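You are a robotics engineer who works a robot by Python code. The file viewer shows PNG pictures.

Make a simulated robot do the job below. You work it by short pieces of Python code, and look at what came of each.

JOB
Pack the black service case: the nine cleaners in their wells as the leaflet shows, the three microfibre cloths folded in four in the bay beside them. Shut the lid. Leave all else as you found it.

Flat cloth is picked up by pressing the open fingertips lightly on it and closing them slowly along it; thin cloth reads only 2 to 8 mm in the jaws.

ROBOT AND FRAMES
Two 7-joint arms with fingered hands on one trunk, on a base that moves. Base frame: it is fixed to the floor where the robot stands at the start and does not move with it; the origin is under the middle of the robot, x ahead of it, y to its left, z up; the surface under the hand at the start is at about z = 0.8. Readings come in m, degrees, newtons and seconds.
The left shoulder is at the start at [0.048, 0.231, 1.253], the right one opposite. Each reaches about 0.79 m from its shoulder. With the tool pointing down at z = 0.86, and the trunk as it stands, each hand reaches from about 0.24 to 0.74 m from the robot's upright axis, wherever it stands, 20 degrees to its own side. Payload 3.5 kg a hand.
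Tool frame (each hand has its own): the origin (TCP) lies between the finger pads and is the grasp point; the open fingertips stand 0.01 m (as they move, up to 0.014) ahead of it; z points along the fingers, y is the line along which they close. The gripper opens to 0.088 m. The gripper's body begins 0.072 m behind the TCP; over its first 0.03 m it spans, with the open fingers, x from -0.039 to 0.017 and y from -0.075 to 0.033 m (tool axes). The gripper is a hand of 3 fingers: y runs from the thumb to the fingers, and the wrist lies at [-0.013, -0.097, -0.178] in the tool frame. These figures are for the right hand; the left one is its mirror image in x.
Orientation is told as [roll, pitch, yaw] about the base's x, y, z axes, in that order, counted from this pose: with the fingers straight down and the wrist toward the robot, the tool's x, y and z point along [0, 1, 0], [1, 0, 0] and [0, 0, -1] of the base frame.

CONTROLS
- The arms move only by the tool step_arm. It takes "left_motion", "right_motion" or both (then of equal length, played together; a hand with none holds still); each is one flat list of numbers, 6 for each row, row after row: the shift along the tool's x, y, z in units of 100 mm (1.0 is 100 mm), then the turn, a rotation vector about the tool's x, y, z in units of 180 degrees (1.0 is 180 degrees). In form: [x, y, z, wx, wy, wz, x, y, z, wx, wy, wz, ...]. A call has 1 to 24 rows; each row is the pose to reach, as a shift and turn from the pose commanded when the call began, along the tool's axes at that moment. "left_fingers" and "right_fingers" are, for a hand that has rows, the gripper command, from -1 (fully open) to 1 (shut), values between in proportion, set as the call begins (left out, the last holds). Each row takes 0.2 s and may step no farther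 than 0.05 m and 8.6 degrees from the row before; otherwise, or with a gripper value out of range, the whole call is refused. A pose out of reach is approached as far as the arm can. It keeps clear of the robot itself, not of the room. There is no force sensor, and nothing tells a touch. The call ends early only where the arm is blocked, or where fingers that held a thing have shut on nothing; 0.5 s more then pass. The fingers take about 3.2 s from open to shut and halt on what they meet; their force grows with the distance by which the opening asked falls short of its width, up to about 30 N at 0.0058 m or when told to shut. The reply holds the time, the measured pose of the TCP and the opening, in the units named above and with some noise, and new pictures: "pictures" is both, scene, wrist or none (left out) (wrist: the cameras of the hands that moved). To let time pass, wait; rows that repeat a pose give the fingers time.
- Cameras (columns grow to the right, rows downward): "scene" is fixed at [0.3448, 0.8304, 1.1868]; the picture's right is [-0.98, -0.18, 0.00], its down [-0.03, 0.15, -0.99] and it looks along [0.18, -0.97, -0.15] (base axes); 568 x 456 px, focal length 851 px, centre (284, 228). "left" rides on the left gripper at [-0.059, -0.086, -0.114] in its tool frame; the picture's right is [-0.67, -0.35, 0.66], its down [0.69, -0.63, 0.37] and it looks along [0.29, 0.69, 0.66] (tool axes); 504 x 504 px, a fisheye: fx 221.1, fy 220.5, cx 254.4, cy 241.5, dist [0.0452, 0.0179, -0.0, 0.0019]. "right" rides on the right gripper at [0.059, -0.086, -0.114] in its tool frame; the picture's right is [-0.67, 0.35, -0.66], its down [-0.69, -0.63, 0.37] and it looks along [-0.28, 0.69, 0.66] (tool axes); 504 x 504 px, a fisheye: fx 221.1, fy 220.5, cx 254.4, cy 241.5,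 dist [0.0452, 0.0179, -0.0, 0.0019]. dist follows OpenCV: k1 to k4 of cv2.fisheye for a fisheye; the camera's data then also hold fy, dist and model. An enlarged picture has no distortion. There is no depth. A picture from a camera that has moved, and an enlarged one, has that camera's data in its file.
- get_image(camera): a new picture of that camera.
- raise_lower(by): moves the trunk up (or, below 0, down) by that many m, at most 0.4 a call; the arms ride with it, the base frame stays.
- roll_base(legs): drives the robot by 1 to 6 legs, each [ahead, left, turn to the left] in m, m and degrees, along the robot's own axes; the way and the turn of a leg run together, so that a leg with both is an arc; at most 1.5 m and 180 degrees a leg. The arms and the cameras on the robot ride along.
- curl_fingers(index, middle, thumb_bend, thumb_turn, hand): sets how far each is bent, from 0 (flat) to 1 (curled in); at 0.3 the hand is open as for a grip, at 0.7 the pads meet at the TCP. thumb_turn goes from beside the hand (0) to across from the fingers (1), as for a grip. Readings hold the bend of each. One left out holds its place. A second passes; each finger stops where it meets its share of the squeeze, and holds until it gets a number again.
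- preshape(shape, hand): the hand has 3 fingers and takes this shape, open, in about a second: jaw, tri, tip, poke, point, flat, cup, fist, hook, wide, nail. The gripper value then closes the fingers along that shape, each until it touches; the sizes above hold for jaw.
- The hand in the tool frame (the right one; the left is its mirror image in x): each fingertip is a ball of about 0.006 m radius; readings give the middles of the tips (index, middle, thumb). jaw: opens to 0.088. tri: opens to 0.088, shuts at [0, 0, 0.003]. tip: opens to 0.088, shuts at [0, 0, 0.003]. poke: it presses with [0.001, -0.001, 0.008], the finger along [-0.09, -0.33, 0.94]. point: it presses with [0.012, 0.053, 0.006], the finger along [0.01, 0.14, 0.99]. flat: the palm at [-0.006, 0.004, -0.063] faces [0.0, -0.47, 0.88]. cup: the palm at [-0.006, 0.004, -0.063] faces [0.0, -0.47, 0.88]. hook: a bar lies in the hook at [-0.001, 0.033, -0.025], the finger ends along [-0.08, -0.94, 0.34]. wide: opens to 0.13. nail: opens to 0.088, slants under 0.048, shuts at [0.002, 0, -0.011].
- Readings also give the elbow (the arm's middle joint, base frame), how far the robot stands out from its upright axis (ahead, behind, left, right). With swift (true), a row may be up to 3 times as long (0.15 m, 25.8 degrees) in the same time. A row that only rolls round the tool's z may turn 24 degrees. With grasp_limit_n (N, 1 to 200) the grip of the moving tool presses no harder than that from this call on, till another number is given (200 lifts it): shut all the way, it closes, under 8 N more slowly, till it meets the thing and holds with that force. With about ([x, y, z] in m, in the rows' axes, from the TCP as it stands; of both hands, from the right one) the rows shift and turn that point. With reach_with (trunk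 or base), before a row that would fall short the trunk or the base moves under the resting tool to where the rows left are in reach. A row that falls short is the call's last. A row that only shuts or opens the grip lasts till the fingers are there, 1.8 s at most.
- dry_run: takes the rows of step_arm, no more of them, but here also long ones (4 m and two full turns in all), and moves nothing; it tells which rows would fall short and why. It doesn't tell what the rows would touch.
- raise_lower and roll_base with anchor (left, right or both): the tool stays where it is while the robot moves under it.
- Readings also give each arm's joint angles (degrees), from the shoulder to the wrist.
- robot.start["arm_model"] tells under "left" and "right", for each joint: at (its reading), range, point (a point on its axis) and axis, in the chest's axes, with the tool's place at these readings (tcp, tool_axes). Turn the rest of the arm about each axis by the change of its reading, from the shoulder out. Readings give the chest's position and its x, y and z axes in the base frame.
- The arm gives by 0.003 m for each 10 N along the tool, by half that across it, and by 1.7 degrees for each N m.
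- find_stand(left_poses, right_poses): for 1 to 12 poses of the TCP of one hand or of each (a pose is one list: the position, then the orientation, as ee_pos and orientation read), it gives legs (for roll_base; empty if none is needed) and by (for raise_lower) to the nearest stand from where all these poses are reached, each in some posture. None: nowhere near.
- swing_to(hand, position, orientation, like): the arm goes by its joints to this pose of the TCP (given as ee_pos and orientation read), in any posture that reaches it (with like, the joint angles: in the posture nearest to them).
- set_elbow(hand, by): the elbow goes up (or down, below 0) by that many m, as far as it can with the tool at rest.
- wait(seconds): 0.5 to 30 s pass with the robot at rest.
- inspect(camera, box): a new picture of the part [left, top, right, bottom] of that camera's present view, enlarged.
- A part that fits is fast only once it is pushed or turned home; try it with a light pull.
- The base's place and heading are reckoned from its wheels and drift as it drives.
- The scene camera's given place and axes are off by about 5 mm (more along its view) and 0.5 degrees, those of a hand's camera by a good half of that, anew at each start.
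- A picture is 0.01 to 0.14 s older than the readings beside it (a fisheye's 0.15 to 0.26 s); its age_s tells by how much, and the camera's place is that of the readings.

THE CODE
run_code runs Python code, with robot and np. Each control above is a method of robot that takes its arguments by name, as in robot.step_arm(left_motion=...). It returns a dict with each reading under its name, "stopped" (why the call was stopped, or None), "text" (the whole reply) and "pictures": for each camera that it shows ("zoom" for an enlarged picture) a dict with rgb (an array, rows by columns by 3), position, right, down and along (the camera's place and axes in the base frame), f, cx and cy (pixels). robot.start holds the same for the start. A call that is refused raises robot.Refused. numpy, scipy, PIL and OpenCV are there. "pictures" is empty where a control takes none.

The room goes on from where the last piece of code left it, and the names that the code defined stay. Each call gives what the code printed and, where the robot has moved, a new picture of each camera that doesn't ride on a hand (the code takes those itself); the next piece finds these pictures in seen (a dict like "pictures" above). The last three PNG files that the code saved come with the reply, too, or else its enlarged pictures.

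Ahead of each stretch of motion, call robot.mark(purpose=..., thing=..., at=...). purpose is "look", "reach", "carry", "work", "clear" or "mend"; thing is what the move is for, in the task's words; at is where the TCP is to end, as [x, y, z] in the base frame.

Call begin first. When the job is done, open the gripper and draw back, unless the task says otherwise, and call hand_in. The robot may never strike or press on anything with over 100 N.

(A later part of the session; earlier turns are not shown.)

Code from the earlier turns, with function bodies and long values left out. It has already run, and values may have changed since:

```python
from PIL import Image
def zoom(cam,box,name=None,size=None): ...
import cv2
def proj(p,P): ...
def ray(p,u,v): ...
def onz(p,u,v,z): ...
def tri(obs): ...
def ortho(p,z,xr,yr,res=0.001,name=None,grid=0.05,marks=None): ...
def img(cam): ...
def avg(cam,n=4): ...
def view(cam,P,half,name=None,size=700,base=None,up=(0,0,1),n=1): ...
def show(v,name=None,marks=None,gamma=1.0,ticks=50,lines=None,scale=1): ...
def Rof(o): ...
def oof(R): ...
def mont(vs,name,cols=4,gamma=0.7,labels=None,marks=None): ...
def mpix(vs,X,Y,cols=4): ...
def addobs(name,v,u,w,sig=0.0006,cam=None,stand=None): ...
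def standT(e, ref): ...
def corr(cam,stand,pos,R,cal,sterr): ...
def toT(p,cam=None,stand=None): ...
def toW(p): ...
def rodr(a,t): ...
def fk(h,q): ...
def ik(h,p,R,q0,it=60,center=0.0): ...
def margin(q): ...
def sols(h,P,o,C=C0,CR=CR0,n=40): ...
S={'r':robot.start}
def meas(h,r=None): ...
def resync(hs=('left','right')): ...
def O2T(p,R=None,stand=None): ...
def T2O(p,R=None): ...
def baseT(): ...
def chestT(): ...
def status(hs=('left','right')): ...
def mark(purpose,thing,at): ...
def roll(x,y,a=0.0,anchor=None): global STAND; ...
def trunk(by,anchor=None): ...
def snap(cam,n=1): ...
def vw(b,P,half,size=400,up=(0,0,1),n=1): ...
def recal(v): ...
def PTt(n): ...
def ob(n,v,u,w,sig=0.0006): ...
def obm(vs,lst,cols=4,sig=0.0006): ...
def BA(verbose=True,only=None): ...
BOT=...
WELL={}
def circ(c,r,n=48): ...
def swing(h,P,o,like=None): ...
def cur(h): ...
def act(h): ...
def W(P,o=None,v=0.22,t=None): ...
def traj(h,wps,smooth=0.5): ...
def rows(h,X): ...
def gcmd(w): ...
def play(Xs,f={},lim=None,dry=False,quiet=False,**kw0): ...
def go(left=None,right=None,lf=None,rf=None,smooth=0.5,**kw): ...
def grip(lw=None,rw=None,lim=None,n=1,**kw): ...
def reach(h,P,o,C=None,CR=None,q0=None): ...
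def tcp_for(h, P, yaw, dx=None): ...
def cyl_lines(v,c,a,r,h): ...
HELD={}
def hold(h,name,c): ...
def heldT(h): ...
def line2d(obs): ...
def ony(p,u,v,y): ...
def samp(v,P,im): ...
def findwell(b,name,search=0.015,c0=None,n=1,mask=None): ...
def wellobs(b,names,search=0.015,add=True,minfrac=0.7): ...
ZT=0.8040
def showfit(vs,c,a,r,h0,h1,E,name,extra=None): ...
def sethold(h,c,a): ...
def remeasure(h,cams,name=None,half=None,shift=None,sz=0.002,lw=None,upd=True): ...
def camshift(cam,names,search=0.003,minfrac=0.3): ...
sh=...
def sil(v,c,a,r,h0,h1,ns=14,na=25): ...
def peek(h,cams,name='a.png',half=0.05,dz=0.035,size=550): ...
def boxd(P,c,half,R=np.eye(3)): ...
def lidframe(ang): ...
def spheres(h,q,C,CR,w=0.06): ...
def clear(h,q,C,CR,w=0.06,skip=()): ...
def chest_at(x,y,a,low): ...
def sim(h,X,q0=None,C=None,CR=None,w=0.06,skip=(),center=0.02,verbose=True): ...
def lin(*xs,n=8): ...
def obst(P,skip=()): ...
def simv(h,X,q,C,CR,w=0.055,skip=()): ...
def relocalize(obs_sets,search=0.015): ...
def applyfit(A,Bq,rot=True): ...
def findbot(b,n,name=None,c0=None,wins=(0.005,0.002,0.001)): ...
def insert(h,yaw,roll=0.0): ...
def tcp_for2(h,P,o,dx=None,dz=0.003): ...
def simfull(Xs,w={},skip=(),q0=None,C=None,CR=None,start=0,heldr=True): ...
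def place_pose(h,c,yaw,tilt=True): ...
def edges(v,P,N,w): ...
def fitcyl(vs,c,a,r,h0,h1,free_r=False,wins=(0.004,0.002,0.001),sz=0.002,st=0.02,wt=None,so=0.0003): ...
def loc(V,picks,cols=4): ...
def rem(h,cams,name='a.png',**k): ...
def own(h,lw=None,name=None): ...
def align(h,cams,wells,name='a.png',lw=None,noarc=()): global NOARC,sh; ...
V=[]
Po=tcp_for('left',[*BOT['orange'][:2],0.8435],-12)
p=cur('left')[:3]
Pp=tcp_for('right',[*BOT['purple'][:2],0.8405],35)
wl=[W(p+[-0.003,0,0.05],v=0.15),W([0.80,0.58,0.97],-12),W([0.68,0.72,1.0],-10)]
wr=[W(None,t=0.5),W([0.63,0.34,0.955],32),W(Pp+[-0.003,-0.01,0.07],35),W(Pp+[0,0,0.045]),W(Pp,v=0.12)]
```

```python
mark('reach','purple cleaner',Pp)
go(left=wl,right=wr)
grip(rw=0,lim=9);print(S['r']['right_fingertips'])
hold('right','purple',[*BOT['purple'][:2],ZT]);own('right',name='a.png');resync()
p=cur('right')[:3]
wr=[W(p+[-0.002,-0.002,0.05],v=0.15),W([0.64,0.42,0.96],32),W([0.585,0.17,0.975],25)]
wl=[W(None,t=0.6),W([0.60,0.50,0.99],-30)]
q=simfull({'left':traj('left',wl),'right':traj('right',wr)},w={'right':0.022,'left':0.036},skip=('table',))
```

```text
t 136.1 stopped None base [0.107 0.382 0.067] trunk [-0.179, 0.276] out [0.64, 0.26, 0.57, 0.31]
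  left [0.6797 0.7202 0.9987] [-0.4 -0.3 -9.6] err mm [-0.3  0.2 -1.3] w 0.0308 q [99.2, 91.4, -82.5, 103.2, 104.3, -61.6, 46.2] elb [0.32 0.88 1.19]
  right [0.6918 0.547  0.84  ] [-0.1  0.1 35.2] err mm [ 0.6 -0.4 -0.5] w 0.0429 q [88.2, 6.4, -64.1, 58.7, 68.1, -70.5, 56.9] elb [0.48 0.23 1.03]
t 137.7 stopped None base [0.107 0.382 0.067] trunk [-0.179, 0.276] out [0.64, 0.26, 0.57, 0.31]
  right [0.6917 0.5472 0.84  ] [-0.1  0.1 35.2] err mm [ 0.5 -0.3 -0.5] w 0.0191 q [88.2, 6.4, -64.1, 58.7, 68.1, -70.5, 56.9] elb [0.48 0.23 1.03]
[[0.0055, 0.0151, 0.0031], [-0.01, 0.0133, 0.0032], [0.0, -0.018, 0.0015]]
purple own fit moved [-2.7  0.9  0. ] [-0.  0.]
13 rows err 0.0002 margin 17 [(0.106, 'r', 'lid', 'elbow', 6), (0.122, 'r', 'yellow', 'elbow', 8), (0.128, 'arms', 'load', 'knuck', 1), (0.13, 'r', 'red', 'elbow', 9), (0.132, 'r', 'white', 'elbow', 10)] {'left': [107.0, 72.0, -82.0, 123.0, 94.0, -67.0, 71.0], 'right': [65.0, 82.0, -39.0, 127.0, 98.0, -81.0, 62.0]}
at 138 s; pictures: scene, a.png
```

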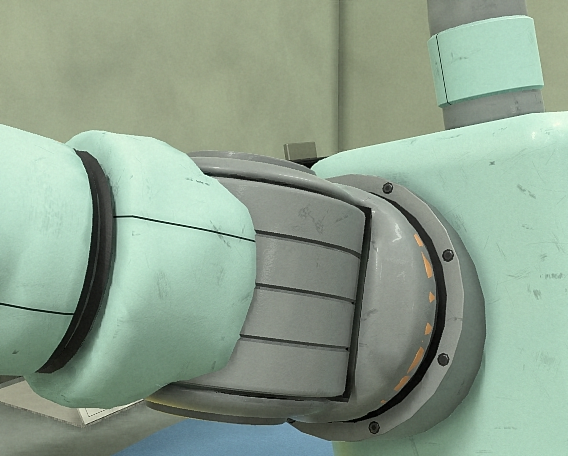

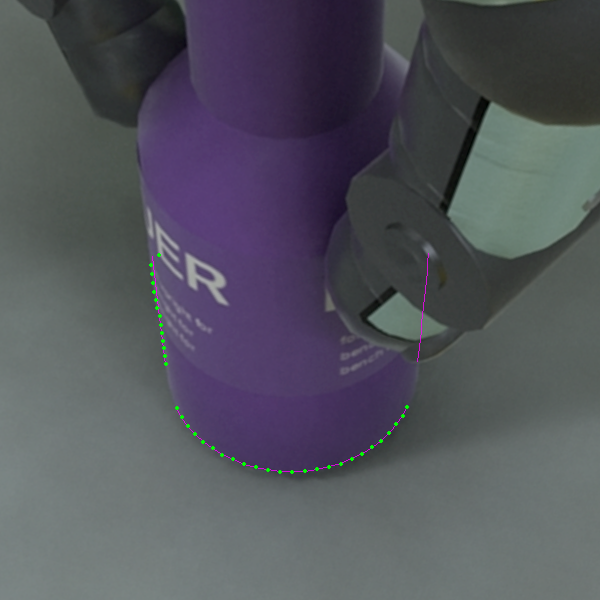

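```python
mark('carry','purple cleaner',WELL['purple']+[0,0,0.013])
go(left=wl,right=wr)
print(S['r']['left_fingertips'],S['r']['right_fingertips'])
own('left',name='a.png');own('right',name='b.png');print(HELD)
```

```text
t 141.4 stopped None base [0.107 0.382 0.067] trunk [-0.179, 0.276] out [0.55, 0.26, 0.51, 0.57]
  left [0.5993 0.5005 0.9894] [  0.    0.  -30.1] err mm [-0.7  0.5 -0.6] w 0.0308 q [108.0, 73.6, -83.5, 123.5, 94.4, -65.7, 70.1] elb [0.4  0.82 1.2 ]
  right [0.5838 0.1706 0.9738] [-0.2  0.  24.8] err mm [-1.2  0.6 -1.2] w 0.0187 q [66.8, 82.2, -40.5, 128.2, 97.6, -80.9, 63.7] elb [ 0.34 -0.12  1.11]
[[-0.0057, 0.0166, 0.003], [0.0084, 0.0188, 0.0035], [-0.001, -0.0291, 0.0023]] [[0.0055, 0.0151, 0.0031], [-0.01, 0.0133, 0.0032], [-0.0004, -0.0186, 0.0025]]
orange own fit moved [ 0.3  1.2 -0. ] [-0.1  0.3]
purple own fit moved [ 0.4 -1.1  0. ] [-0.1  0.1]
{'left': {'name': 'orange', 'c': array([ 0.0034, -0.005 ,  0.0392]), 'a': array([ 0.0039, -0.0041, -1.    ])}, 'right': {'name': 'purple', 'c': array([ 0.0002, -0.0019,  0.036 ]), 'a': array([-0.0008, -0.0013, -1.    ])}}
at 141 s; pictures: scene, a.png, b.png
```

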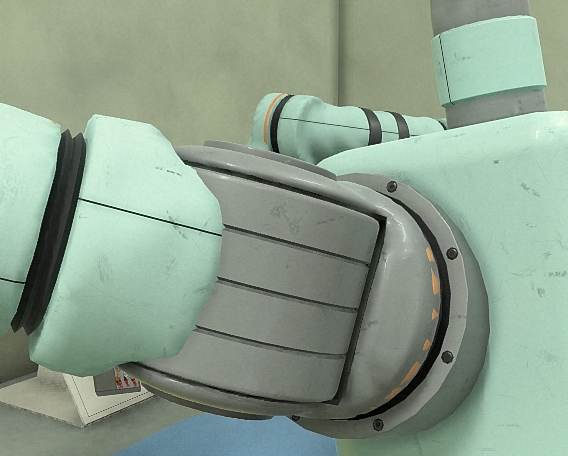

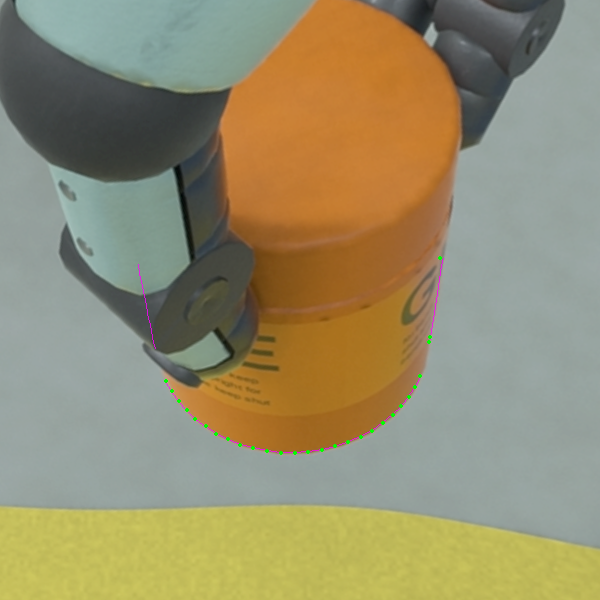

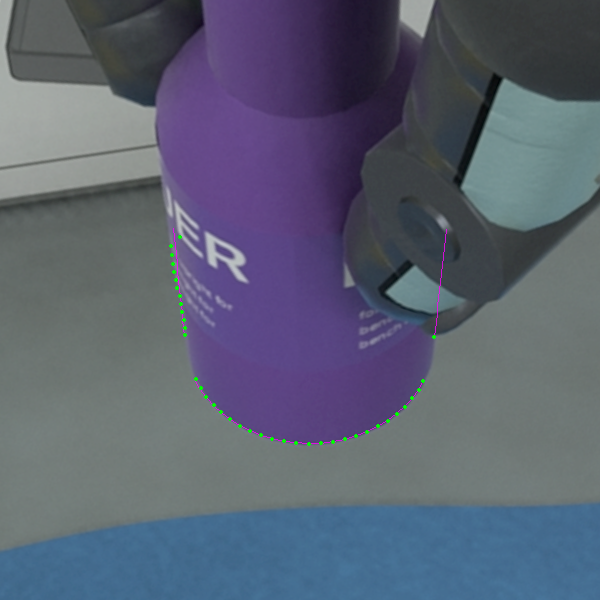

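```python
r=roll(-0.038,-0.085,0);status()
relocalize({'left':['orange','purple'],'right':['orange','purple']},search=0.018)
resync()
P,o=place_pose('right',WELL['purple']+[0,0,0.008],32)
wp=[W(P+[-0.003,-0.003,0.055],o),W(P,v=0.12),W(None,t=0.3)]
q=simfull({'right':traj('right',wp)},w={'right':0.022,'left':0.036},skip=('table',))
```

```text
t 144.4 stopped None base [-0.043 -0.086 -0.433] trunk [-0.178, 0.276] out [0.55, 0.26, 0.51, 0.56]
  left [0.4526 0.0288 0.9886] [ -0.1   0.1 -30.4] err mm [0. 0. 0.] w 0.0312 q [108.0, 73.6, -83.6, 123.4, 94.6, -65.8, 70.0] elb [0.26 0.35 1.2 ]
  right [ 0.4353 -0.3011  0.9741] [ 0.1 -0.1 24.5] err mm [0. 0. 0.] w 0.0187 q [66.5, 82.4, -40.3, 128.2, 97.6, -80.4, 63.5] elb [ 0.19 -0.59  1.11]
   left orange [-1.9 -5.7] 0.85
   left purple [-2.2 -5.5] 0.98
   right orange [-3.2 -7.5] 1.0
   right purple [-3.4 -7.2] 1.0
stand corrected by mm [2.7 6.5] deg 0.15 resid 1.0 [-0.04  -0.081 -0.281]
7 rows err 0.0002 margin 15 [(0.003, 'r', 'case', 'load', 4), (0.018, 'r', 'white', 'fing', 3), (0.035, 'r', 'pink', 'thumb', 5), (0.042, 'r', 'yellow', 'knuck', 4), (0.055, 'r', 'brown', 'palm', 5)] {'right': [53.0, 75.0, -44.0, 128.0, 80.0, -70.0, 55.0]}
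at 144 s; pictures: scene, 736_zoom.png, 738_zoom.png, 739_zoom.png
```

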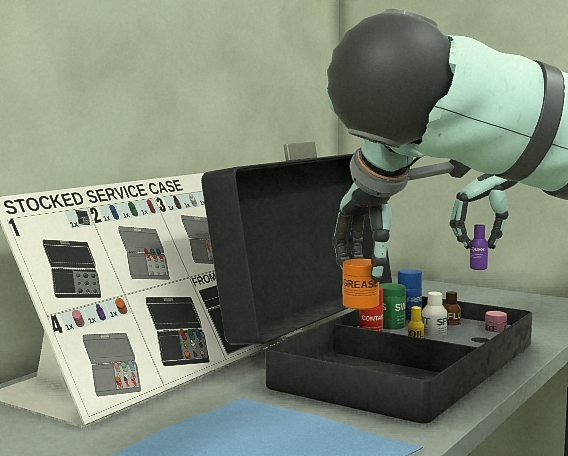

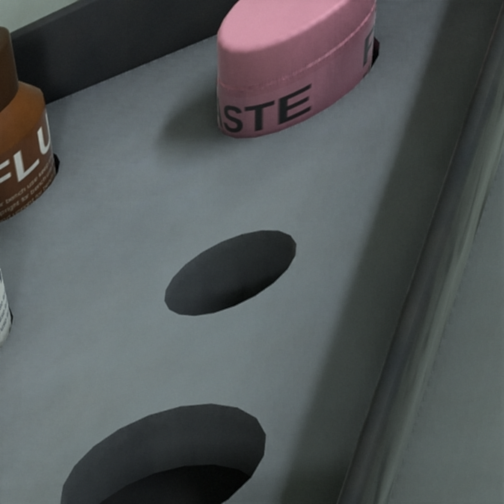

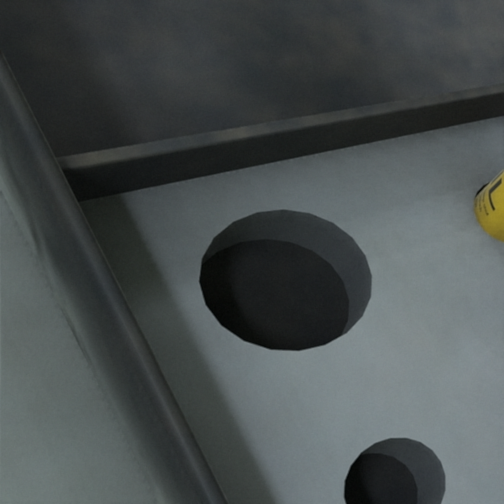

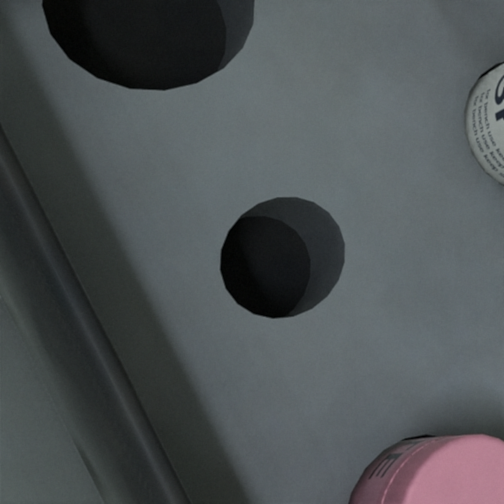

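```python
go(right=wp)
c,a,vs=align('right',['right','left','scene'],['purple','orange'],noarc=['scene'])
```

```text
t 145.9 stopped None base [-0.04  -0.081 -0.281] trunk [-0.178, 0.276] out [0.55, 0.26, 0.51, 0.56]
  right [ 0.4281 -0.2796  0.876 ] [ 0.3  0.1 31.8] err mm [-0.7 -1.2 -0.3] w 0.0187 q [53.5, 75.4, -44.0, 128.4, 80.2, -70.5, 55.5] elb [ 0.19 -0.58  1.05]
   right purple [-2.5 -3.4] 0.57
   right orange [-2.4 -4.3] 1.0
   left purple [-1.  -1.8] 0.59
   left orange [-1. -2.] 0.84
   view offsets mm [-0.13 -0.    0.14 -0.14 -0.08  0.  ]
purple moved mm [-0.9  0.3  0.6] tilt [0.  0.3] vs well [0.6 3.5 8.3]
at 146 s; pictures: scene, a.png
```

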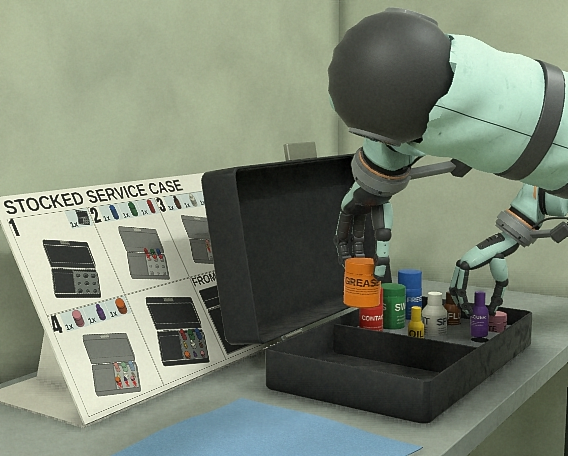

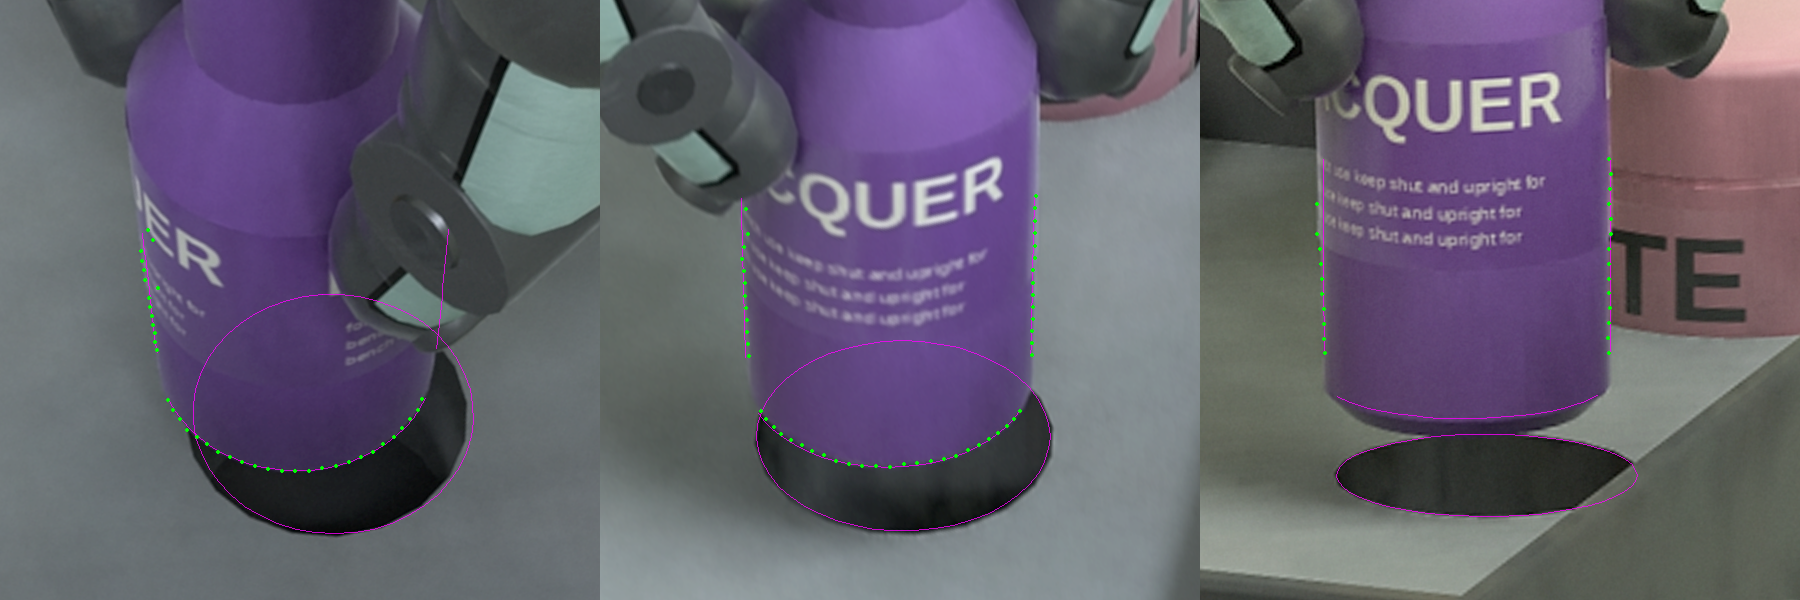

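```python
c,a,vs=align('right',['right','left','scene'],['purple'],'b.png',noarc=['scene'])
if np.linalg.norm((c-WELL['purple'])[:2]-[0.0004,0.003])<0.001:
    P,o=insert('right',32)
    peek('right',['right','left','scene'],half=0.045,dz=0.035);print(S['r']['right_fingertips'])
```

```text
right purple [-2.5 -3.4] 0.57
   left purple [-1.  -1.8] 0.59
   view offsets mm [-0.03 -0.18  0.24  0.05 -0.05 -0.  ]
purple moved mm [-2.3 -3.7 -0. ] tilt [-0.3  0.4] vs well [0.8 3.1 8.3]
t 147.7 stopped None base [-0.04  -0.081 -0.281] trunk [-0.178, 0.276] out [0.55, 0.26, 0.51, 0.57]
  right [ 0.4274 -0.2832  0.8453] [ 0.3  0.1 32.3] err mm [-0.1 -0.3  0.7] w 0.0187 q [49.3, 73.8, -45.0, 126.9, 74.9, -67.0, 53.0] elb [ 0.19 -0.58  1.04]
[[0.0055, 0.0151, 0.0031], [-0.01, 0.0133, 0.0032], [-0.0002, -0.0184, 0.0019]]
at 148 s; pictures: scene, b.png, a.png
```

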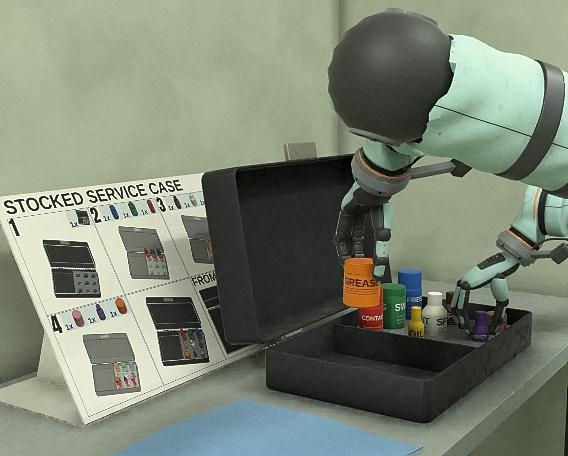

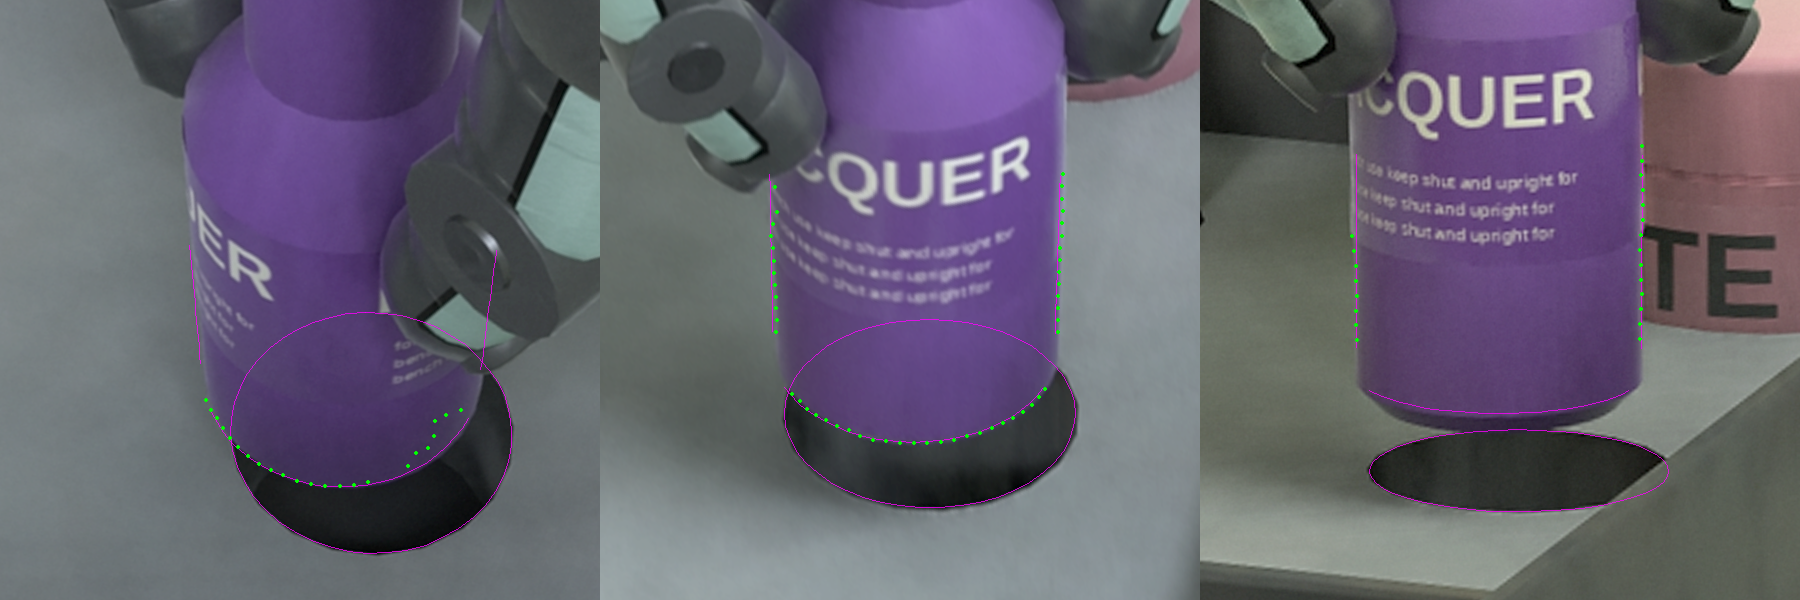

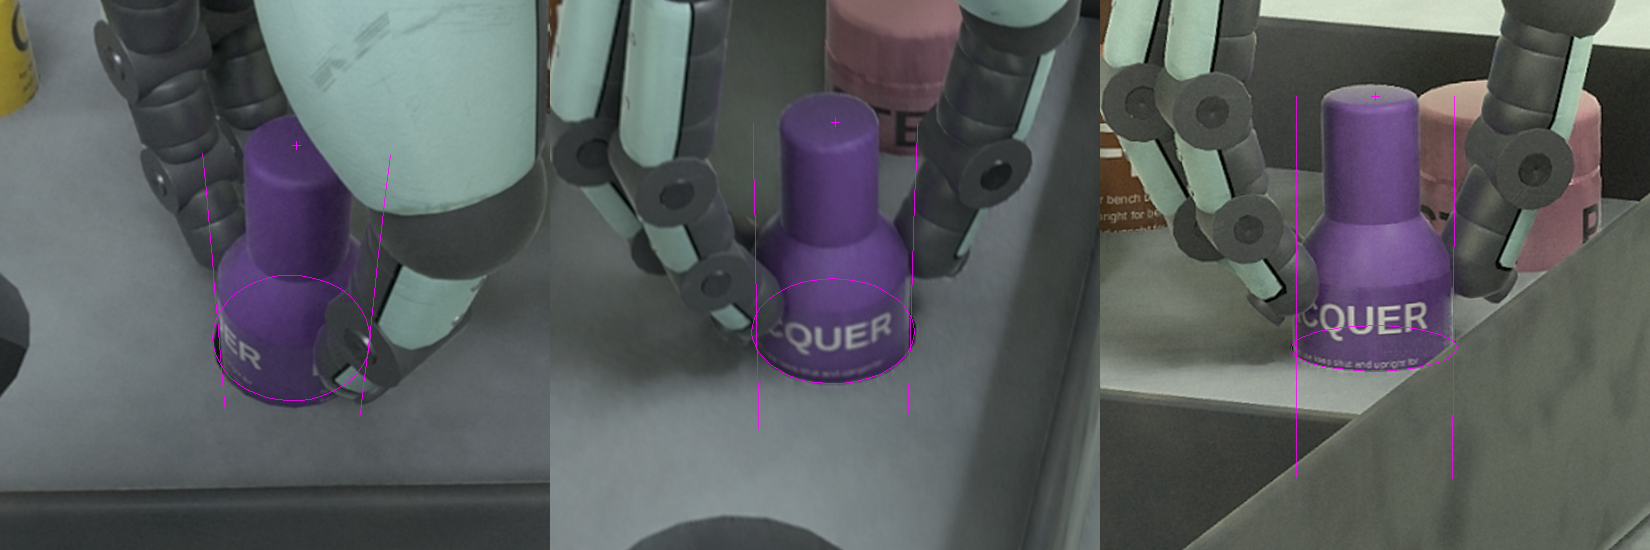

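```python
mark('clear','purple cleaner',P+[0,0,0.08])
grip(rw=0.036);HELD.pop('right');BOT['purple']=np.array([*WELL['purple'][:2],0.875]);resync()
p=cur('right')[:3]
Pl,ol=place_pose('left',WELL['orange']+[0,0,0.008]+sh['left'],-45)
wr=[W(p+[0,0,0.06],v=0.15),W([0.43,-0.34,0.955],28),W([0.45,-0.44,0.965],22)]
wl=[W(None,t=0.7),W(Pl+[0,0.03,0.07],ol),W(Pl+[0,0,0.04]),W(Pl,v=0.12),W(None,t=0.3)]
simfull({'right':traj('right',wr),'left':traj('left',wl)},w={'right':0.036,'left':0.036},start=2,skip=('table',))
mark('carry','orange cleaner',Pl-[0,0,0.031])
go(left=wl,right=wr)
c,a,vs=align('left',['left','right','scene'],['orange'],noarc=['scene'])
```

```text
t 149.0 stopped None base [-0.04  -0.081 -0.281] trunk [-0.178, 0.276] out [0.55, 0.26, 0.51, 0.56]
  right [ 0.4274 -0.2831  0.8454] [ 0.3  0.1 32.3] err mm [-0.1 -0.2  0.8] w 0.0343 q [49.3, 73.8, -45.0, 126.9, 74.9, -67.0, 53.0] elb [ 0.19 -0.58  1.04]
15 rows err 0.0002 margin 16 [(-0.0, 'l', 'case', 'load', 12), (0.018, 'r', 'purple', 'fing', 2), (0.021, 'l', 'purple', 'fing', 11), (0.022, 'r', 'white', 'fing', 2), (0.028, 'l', 'white', 'fing', 11)] {'right': [47.0, 102.0, -34.0, 115.0, 110.0, -56.0, 27.0], 'left': [105.0, 24.0, -88.0, 97.0, 77.0, -64.0, 81.0]}
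t 152.1 stopped None base [-0.04  -0.081 -0.281] trunk [-0.178, 0.276] out [0.55, 0.26, 0.3, 0.6]
  left [ 0.4272 -0.2198  0.8789] [  0.2   0.3 -44.8] err mm [ 0.2 -0.1 -0.6] w 0.032 q [104.9, 24.9, -87.7, 97.8, 76.4, -64.1, 81.5] elb [0.35 0.14 1.13]
  right [ 0.4504 -0.4409  0.9639] [ 0.4 -0.2 21.7] err mm [ 0.4 -0.9 -1.1] w 0.0343 q [47.1, 102.8, -33.8, 115.5, 110.0, -56.1, 27.1] elb [ 0.1  -0.61  1.16]
   left orange [-1.2 -3.9] 0.52
   right orange [-1.2 -5. ] 0.4
   view offsets mm [ 0.12  0.22 -0.09 -0.07 -0.31  0.  ]
orange moved mm [0.8 0.6 0.2] tilt [-1.1  0.6] vs well [1.1 2.6 7.6]
at 152 s; pictures: scene, a.png
```

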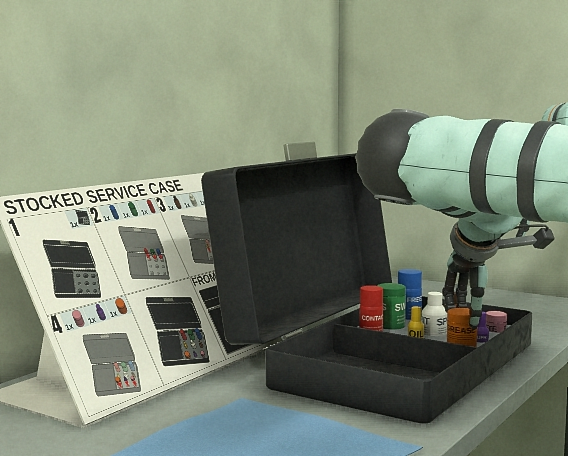

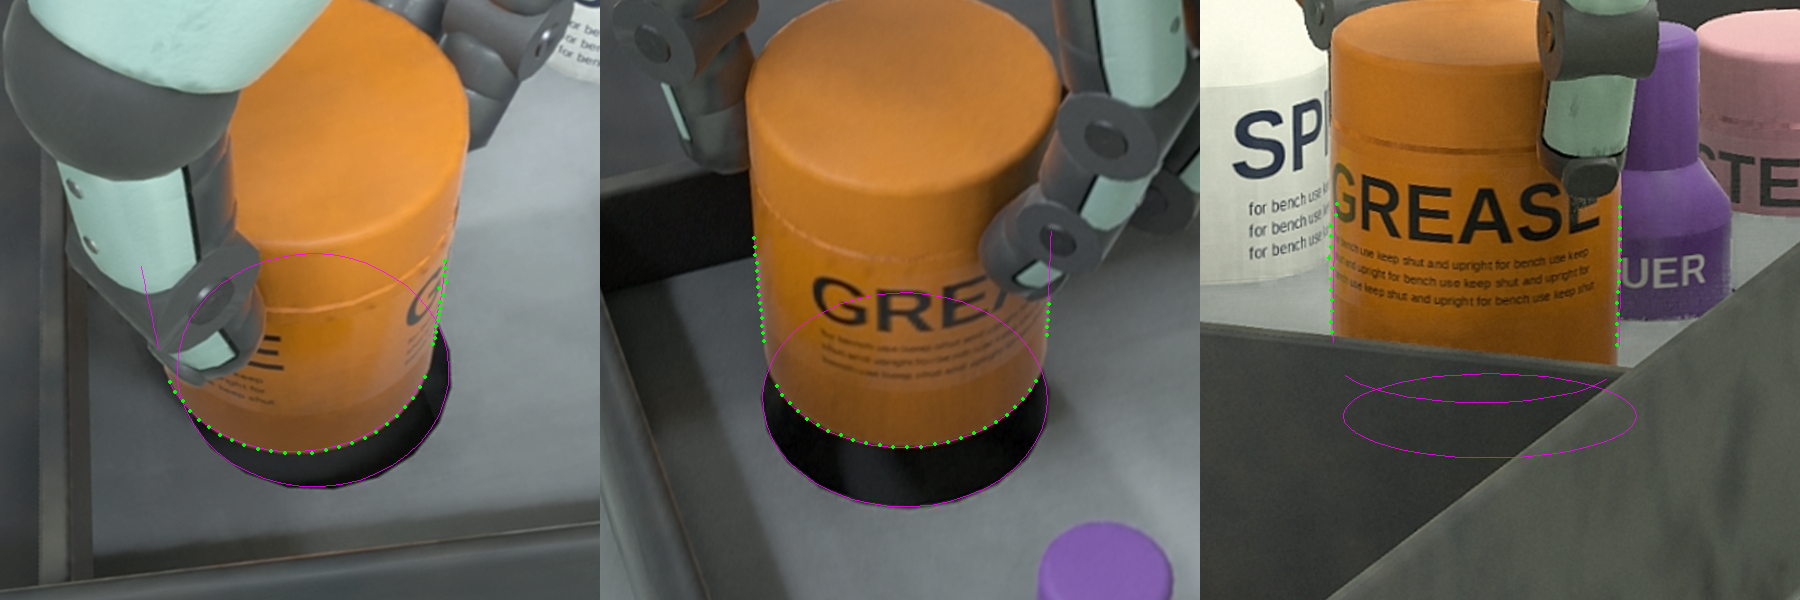

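```python
P,o=insert('left',-45)
peek('left',['left','right','scene'],half=0.048,dz=0.035);print(S['r']['left_fingertips'])
```

```text
t 153.8 stopped None base [-0.04  -0.081 -0.281] trunk [-0.178, 0.276] out [0.55, 0.26, 0.3, 0.6]
  left [ 0.4271 -0.2231  0.8485] [ -0.1   1.4 -45.3] err mm [ 0.4 -0.3  0.4] w 0.0316 q [101.8, 22.5, -88.9, 94.9, 74.0, -62.5, 80.1] elb [0.35 0.13 1.11]
[[-0.0054, 0.0175, 0.0031], [0.0091, 0.0201, 0.0034], [-0.0002, -0.0285, 0.0038]]
at 154 s; pictures: scene, a.png
```

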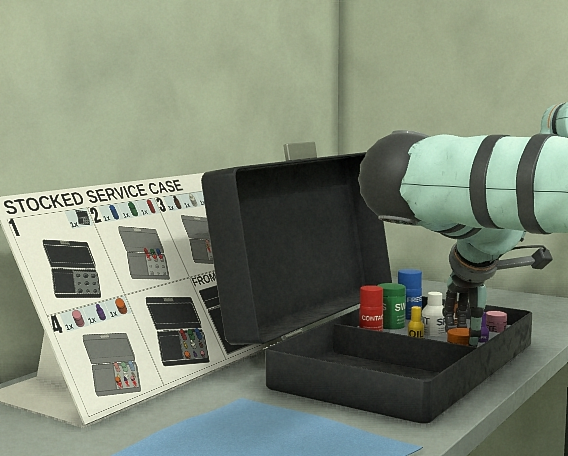

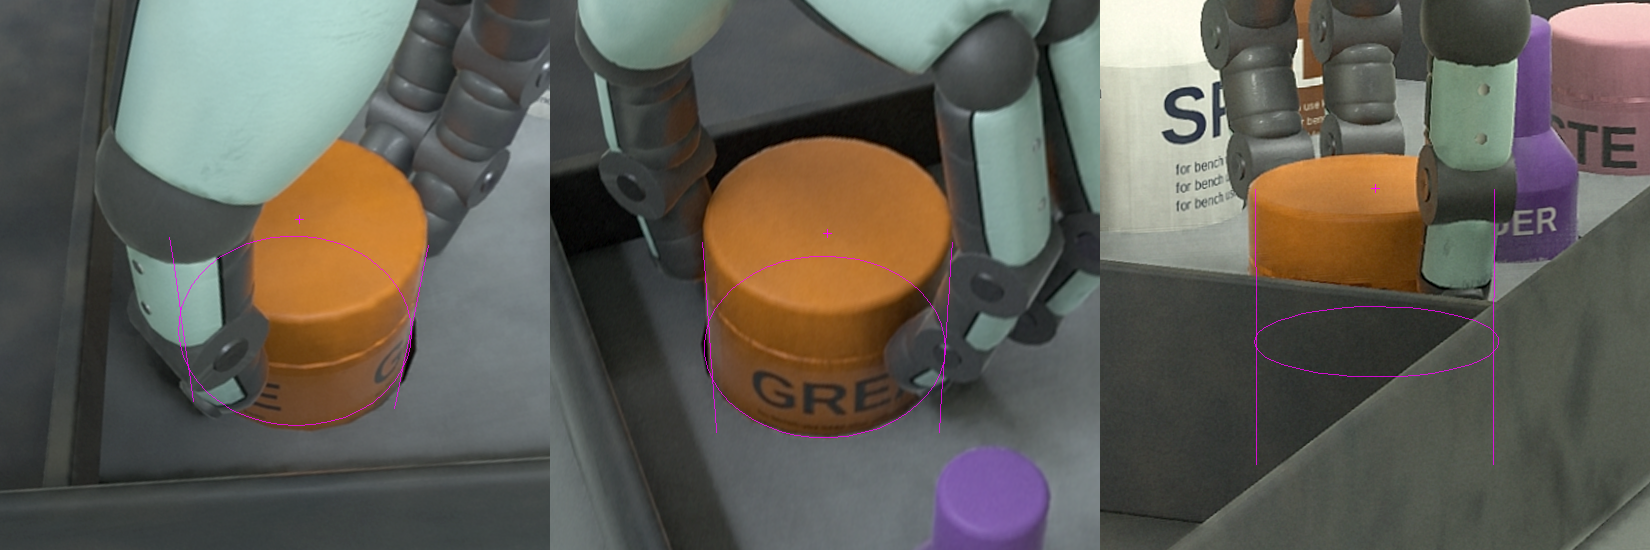

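```python
mark('clear','orange cleaner',P+[0,0,0.1])
grip(lw=0.055);HELD.pop('left');BOT['orange']=np.array([*WELL['orange'][:2],0.86]);resync()
p=cur('left')[:3]
go(left=[W(p+[0,0,0.055],v=0.15),W([0.46,-0.12,0.955],-55),W([0.50,0.02,0.97],-70)],right=[W(None,t=0.6),W([0.42,-0.27,0.97],50)],lf=0.046,rf=0.046)
v=vw(snap('scene'),[0.5,-0.27,0.86],0.13,1000);show(v,'a.png',gamma=0.75,marks=[BOT[n] for n in BOT])
q0={h:S['r'][h+'_joint angles'] for h in('left','right')}
for st_ in[(0.0,0.10),(0.02,0.10),(-0.02,0.10)]:
    C,CR=chest_at(*st_,0,0.12);print(st_)
    x0={}
    for h in q0:
        p,R,_,_=fk(h,q0[h]);x0[h]=np.r_[C+CR@p,oof(CR@R)]
    XL=lin(x0['left'],[.605,.181,.86,-90],[.605,.181,.812,-90],[.605,.181,.96,-90],[.605,.06,.82,-90],[.56,.12,.90,-60],[.50,.17,.812,-30],[.50,.17,.99,-30],[.44,-.04,.99,-30],[.56,-.04,.83,-30],n=5)
    XR=lin(x0['right'],[.389,.195,.86,90],[.389,.195,.812,90],[.389,.195,.96,90],[.389,.07,.82,90],[.43,.08,.90,60],[.50,.08,.812,30],[.50,.08,.99,30],[.44,-.13,.99,30],[.56,-.13,.83,30],n=5)
    simfull({'left':XL,'right':XR},w={'left':.03,'right':.03},q0=q0,C=C,CR=CR,skip=('table','case'))
```

```text
t 155.0 stopped None base [-0.04  -0.081 -0.281] trunk [-0.178, 0.276] out [0.55, 0.26, 0.3, 0.6]
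  left [ 0.4271 -0.2231  0.8484] [ -0.1   1.4 -45.2] err mm [ 0.4 -0.3  0.3] w 0.0581 q [101.7, 22.5, -88.9, 94.9, 73.9, -62.5, 80.2] elb [0.35 0.13 1.11]
t 157.5 stopped None base [-0.04  -0.081 -0.281] trunk [-0.178, 0.276] out [0.58, 0.26, 0.49, 0.57]
  left [0.4999 0.0202 0.9702] [  0.1   0.  -69.9] err mm [-0.1  0.2  0.2] w 0.046 q [92.9, 64.1, -69.5, 99.2, 124.1, -65.0, 0.5] elb [0.29 0.34 1.14]
  right [ 0.4188 -0.2701  0.9694] [ 0.1  0.3 50. ] err mm [-1.2 -0.1 -0.6] w 0.0449 q [64.4, 79.8, -38.1, 125.3, 109.7, -74.6, 32.4] elb [ 0.2  -0.58  1.1 ]
(0.0, 0.1)
45 rows err 0.0002 margin 12 [(0.011, 'r', 'red', 'flange', 44), (0.015, 'l', 'lid', 'fing', 19), (0.016, 'r', 'purple', 'elbow', 29), (0.017, 'arms', 'knuck', 'knuck', 28), (0.022, 'r', 'lid', 'fing', 44)] {'left': [102.0, 14.0, -94.0, 71.0, 76.0, -57.0, 80.0], 'right': [45.0, 57.0, -31.0, 103.0, 80.0, -74.0, 33.0]}
(0.02, 0.1)
45 rows err 0.0002 margin 8 [(0.011, 'r', 'purple', 'elbow', 29), (0.011, 'r', 'red', 'flange', 44), (0.014, 'l', 'lid', 'fing', 19), (0.017, 'arms', 'knuck', 'knuck', 28), (0.022, 'r', 'lid', 'fing', 44)] {'left': [101.0, 16.0, -92.0, 76.0, 74.0, -61.0, 85.0], 'right': [42.0, 58.0, -29.0, 108.0, 79.0, -75.0, 36.0]}
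(-0.02, 0.1)
45 rows err 0.0002 margin 16 [(0.011, 'r', 'red', 'flange', 44), (0.014, 'l', 'lid', 'fing', 19), (0.017, 'arms', 'knuck', 'knuck', 28), (0.022, 'r', 'lid', 'fing', 44), (0.023, 'r', 'yellow', 'flange', 44)] {'left': [103.0, 13.0, -95.0, 64.0, 80.0, -53.0, 74.0], 'right': [49.0, 56.0, -33.0, 98.0, 80.0, -73.0, 30.0]}
at 157 s; pictures: scene, a.png
```

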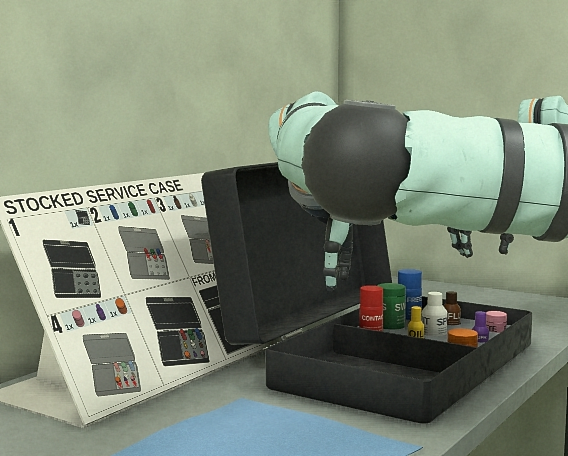

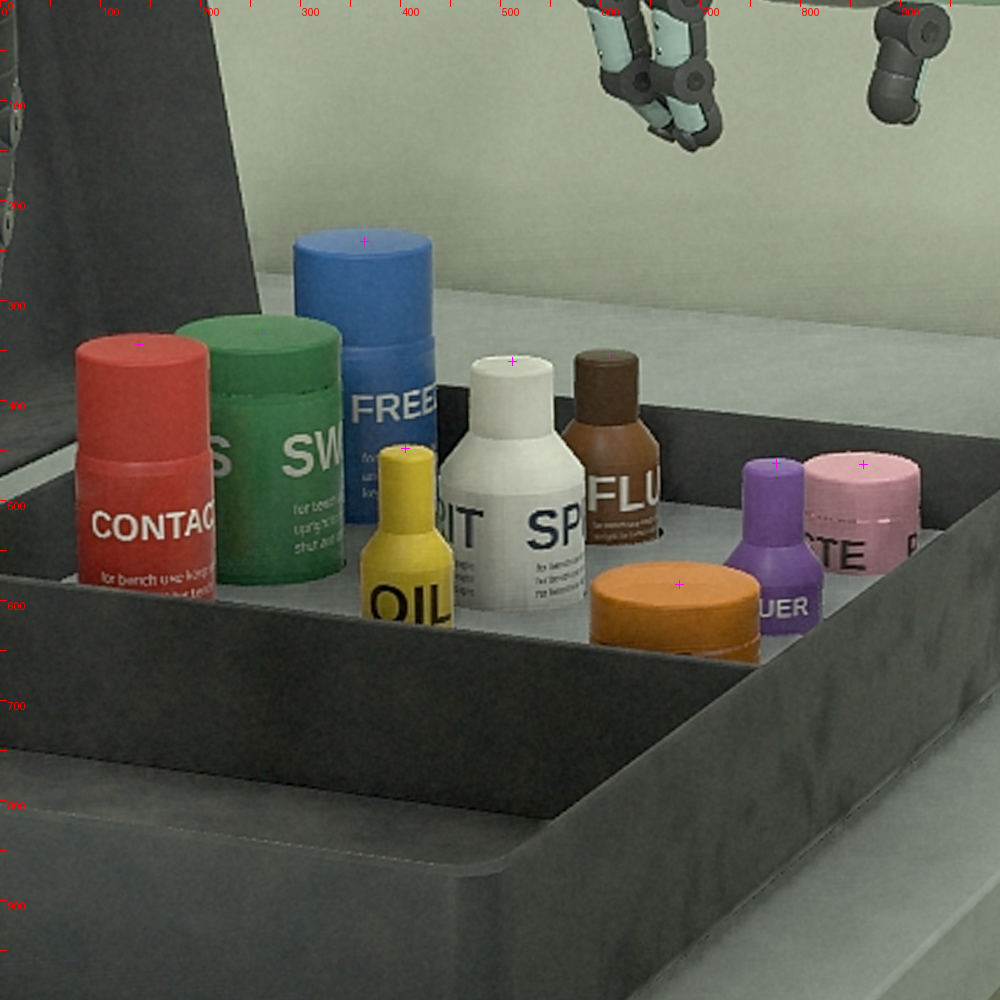

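```python
mark('reach','blue microfibre cloth',[0.5,0.19,0.812])
r=roll(0.02,0.12,0)
r=trunk(0.07);status()
L10=snap('left');R10=snap('right')
V=[];lab=[];mk=[]
for b,ns in((L10,'bfl bfr yfr lbl h1 bnr'),(R10,'bfr bfl bnr lbl h1 yfr')):
    for n in ns.split():
        V.append(vw(b,PTt(n),0.035,300));lab.append(n+' '+b['cam']);mk.append([PTt(n)])
mont(V,'c.png',labels=lab,marks=mk)
```

```text
t 161.1 stopped None base [0.019 0.118 0.019] trunk [-0.249, 0.206] out [0.58, 0.26, 0.47, 0.56]
  left [0.5593 0.2228 1.0387] [ -0.1   0.  -69.7] err mm [0. 0. 0.] w 0.046 q [78.4, 54.6, -55.2, 90.8, 120.4, -76.7, 1.5] elb [0.34 0.52 1.17]
  right [ 0.48   -0.0671  1.0385] [ 0.4  0.4 50.2] err mm [0. 0. 0.] w 0.0449 q [65.5, 76.3, -46.9, 119.0, 108.9, -71.3, 27.7] elb [ 0.25 -0.37  1.18]
at 161 s; pictures: scene, c.png
```

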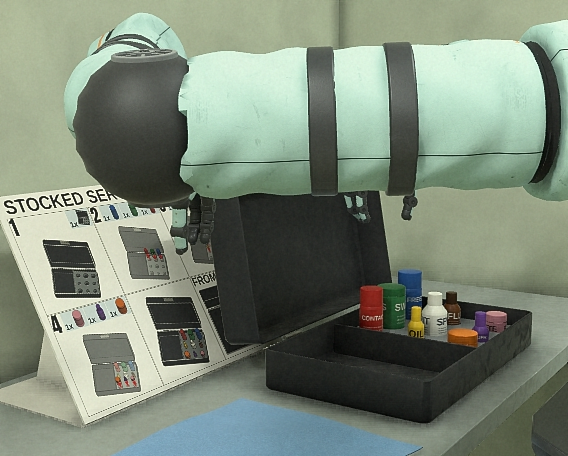

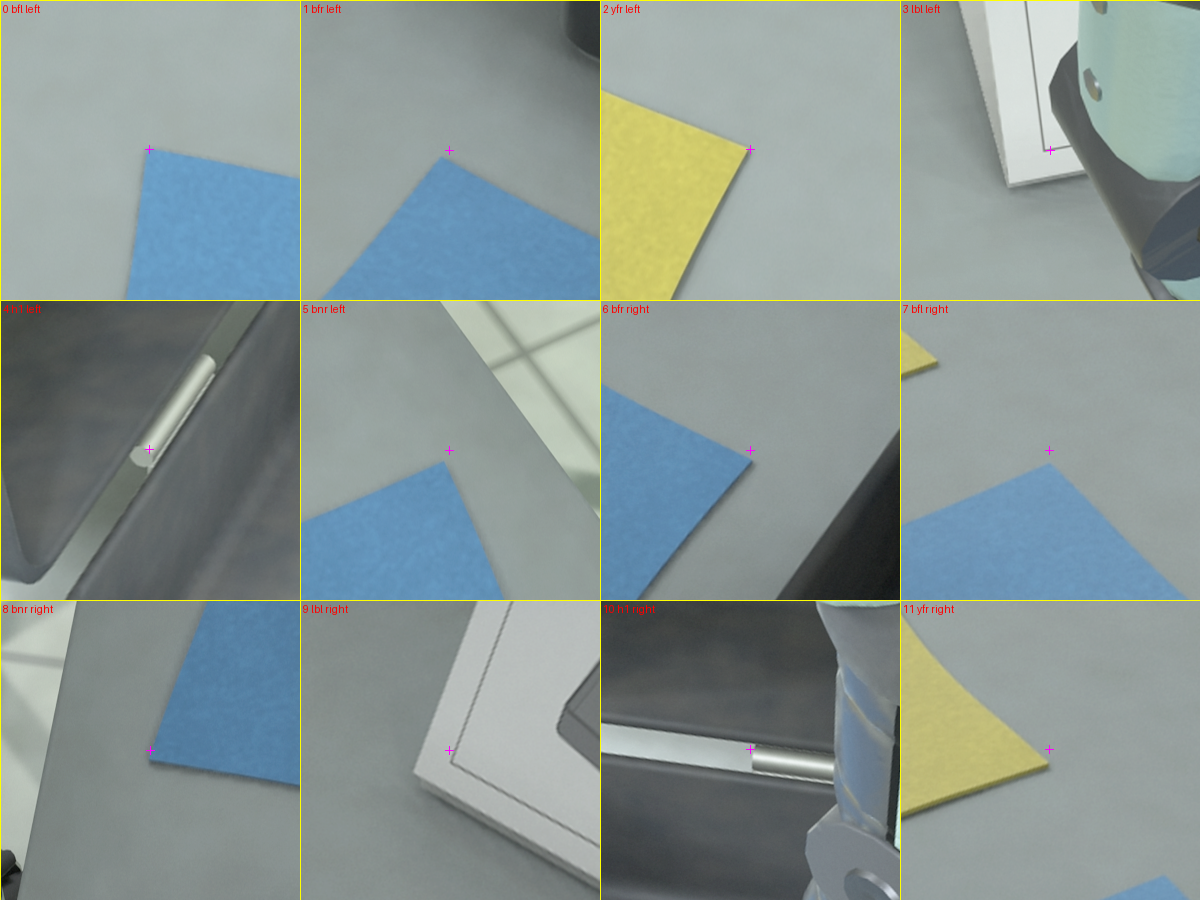

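```python
loc(V,[('bfl',148,148),('bfr',443,155),('yfr',749,149),('lbl',1044,151),('h1',140,456),('bnr',444,461),('bfr',753,461),('bfl',1050,462),('bnr',150,760),('lbl',452,763),('h1',752,758),('yfr',1049,765)])
ZC=0.8055
def topview(cam,ctr,half,z=ZC,res=0.0005,n=2,b=None):
    b=b or snap(cam);v=vw(b,[ctr[0],ctr[1],z],half*1.15,1100,up=(1,0,0.01),n=n)
    xr=(ctr[0]-half,ctr[0]+half);yr=(ctr[1]-half,ctr[1]+half)
    I=ortho(v,z,xr,yr,res,None,grid=0);return dict(rgb=np.array(I),xr=xr,yr=yr,res=res,v=v,z=z)
def t2p(T,c,r): return np.array([T['xr'][1]-r*T['res'],T['yr'][1]-c*T['res']])
def tshow(T,name=None,marks=(),gamma=0.8,grid=0.02):
    return ortho(dict(T['v'],rgb=(255*(T['v']['rgb']/255.)**gamma).astype(np.uint8)),T['z'],T['xr'],T['yr'],T['res'],name,grid=grid,marks=list(marks))
def cmask(rgb,col):
    h=cv2.cvtColor(cv2.GaussianBlur(rgb,(0,0),1.2),cv2.COLOR_RGB2HSV);H=h[...,0].astype(int)
    lo,hi,s={'blue':(98,114,90),'yellow':(20,34,90),'purple':(118,145,45)}[col]
    return ((H>=lo)&(H<=hi)&(h[...,1]>s)&(h[...,2]>35)).astype(np.uint8)
def outline(T,col):
    m=cv2.morphologyEx(cmask(T['rgb'],col),cv2.MORPH_OPEN,np.ones((3,3)));cs_,_=cv2.findContours(m,cv2.RETR_EXTERNAL,cv2.CHAIN_APPROX_NONE)
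    c=max(cs_,key=cv2.contourArea)[:,0];return np.array([t2p(T,u,w) for u,w in c])
def corners(O):
    return {k:O[(O@np.array(d)).argmax()] for k,d in dict(nr=(-1,-1),fr=(1,-1),fl=(1,1),nl=(-1,1)).items()}
T1=topview('left',[0.5,0.19],0.17);T2=topview('right',[0.5,0.19],0.17)
for T in(T1,T2): print(corners(outline(T,'blue')))
M=Image.new('RGB',(1360,680));M.paste(tshow(T1),(0,0));M.paste(tshow(T2),(680,0));M.save('a.png')
```

```text
stand corr [0.3 1. ] -0.09 resid mm [0.8 2.  0.4 1.3 2.5 3.  2.7 2.9 1.8 3.2 2.1 3.6] [ 0.019  0.119 -0.075]
{'nr': array([0.364 , 0.0715]), 'fr': array([0.6185, 0.055 ]), 'fl': array([0.6335, 0.3085]), 'nl': array([0.376 , 0.3255])}
{'nr': array([0.361, 0.067]), 'fr': array([0.616, 0.052]), 'fl': array([0.6275, 0.3045]), 'nl': array([0.374, 0.322])}
at 161 s; pictures: a.png
```

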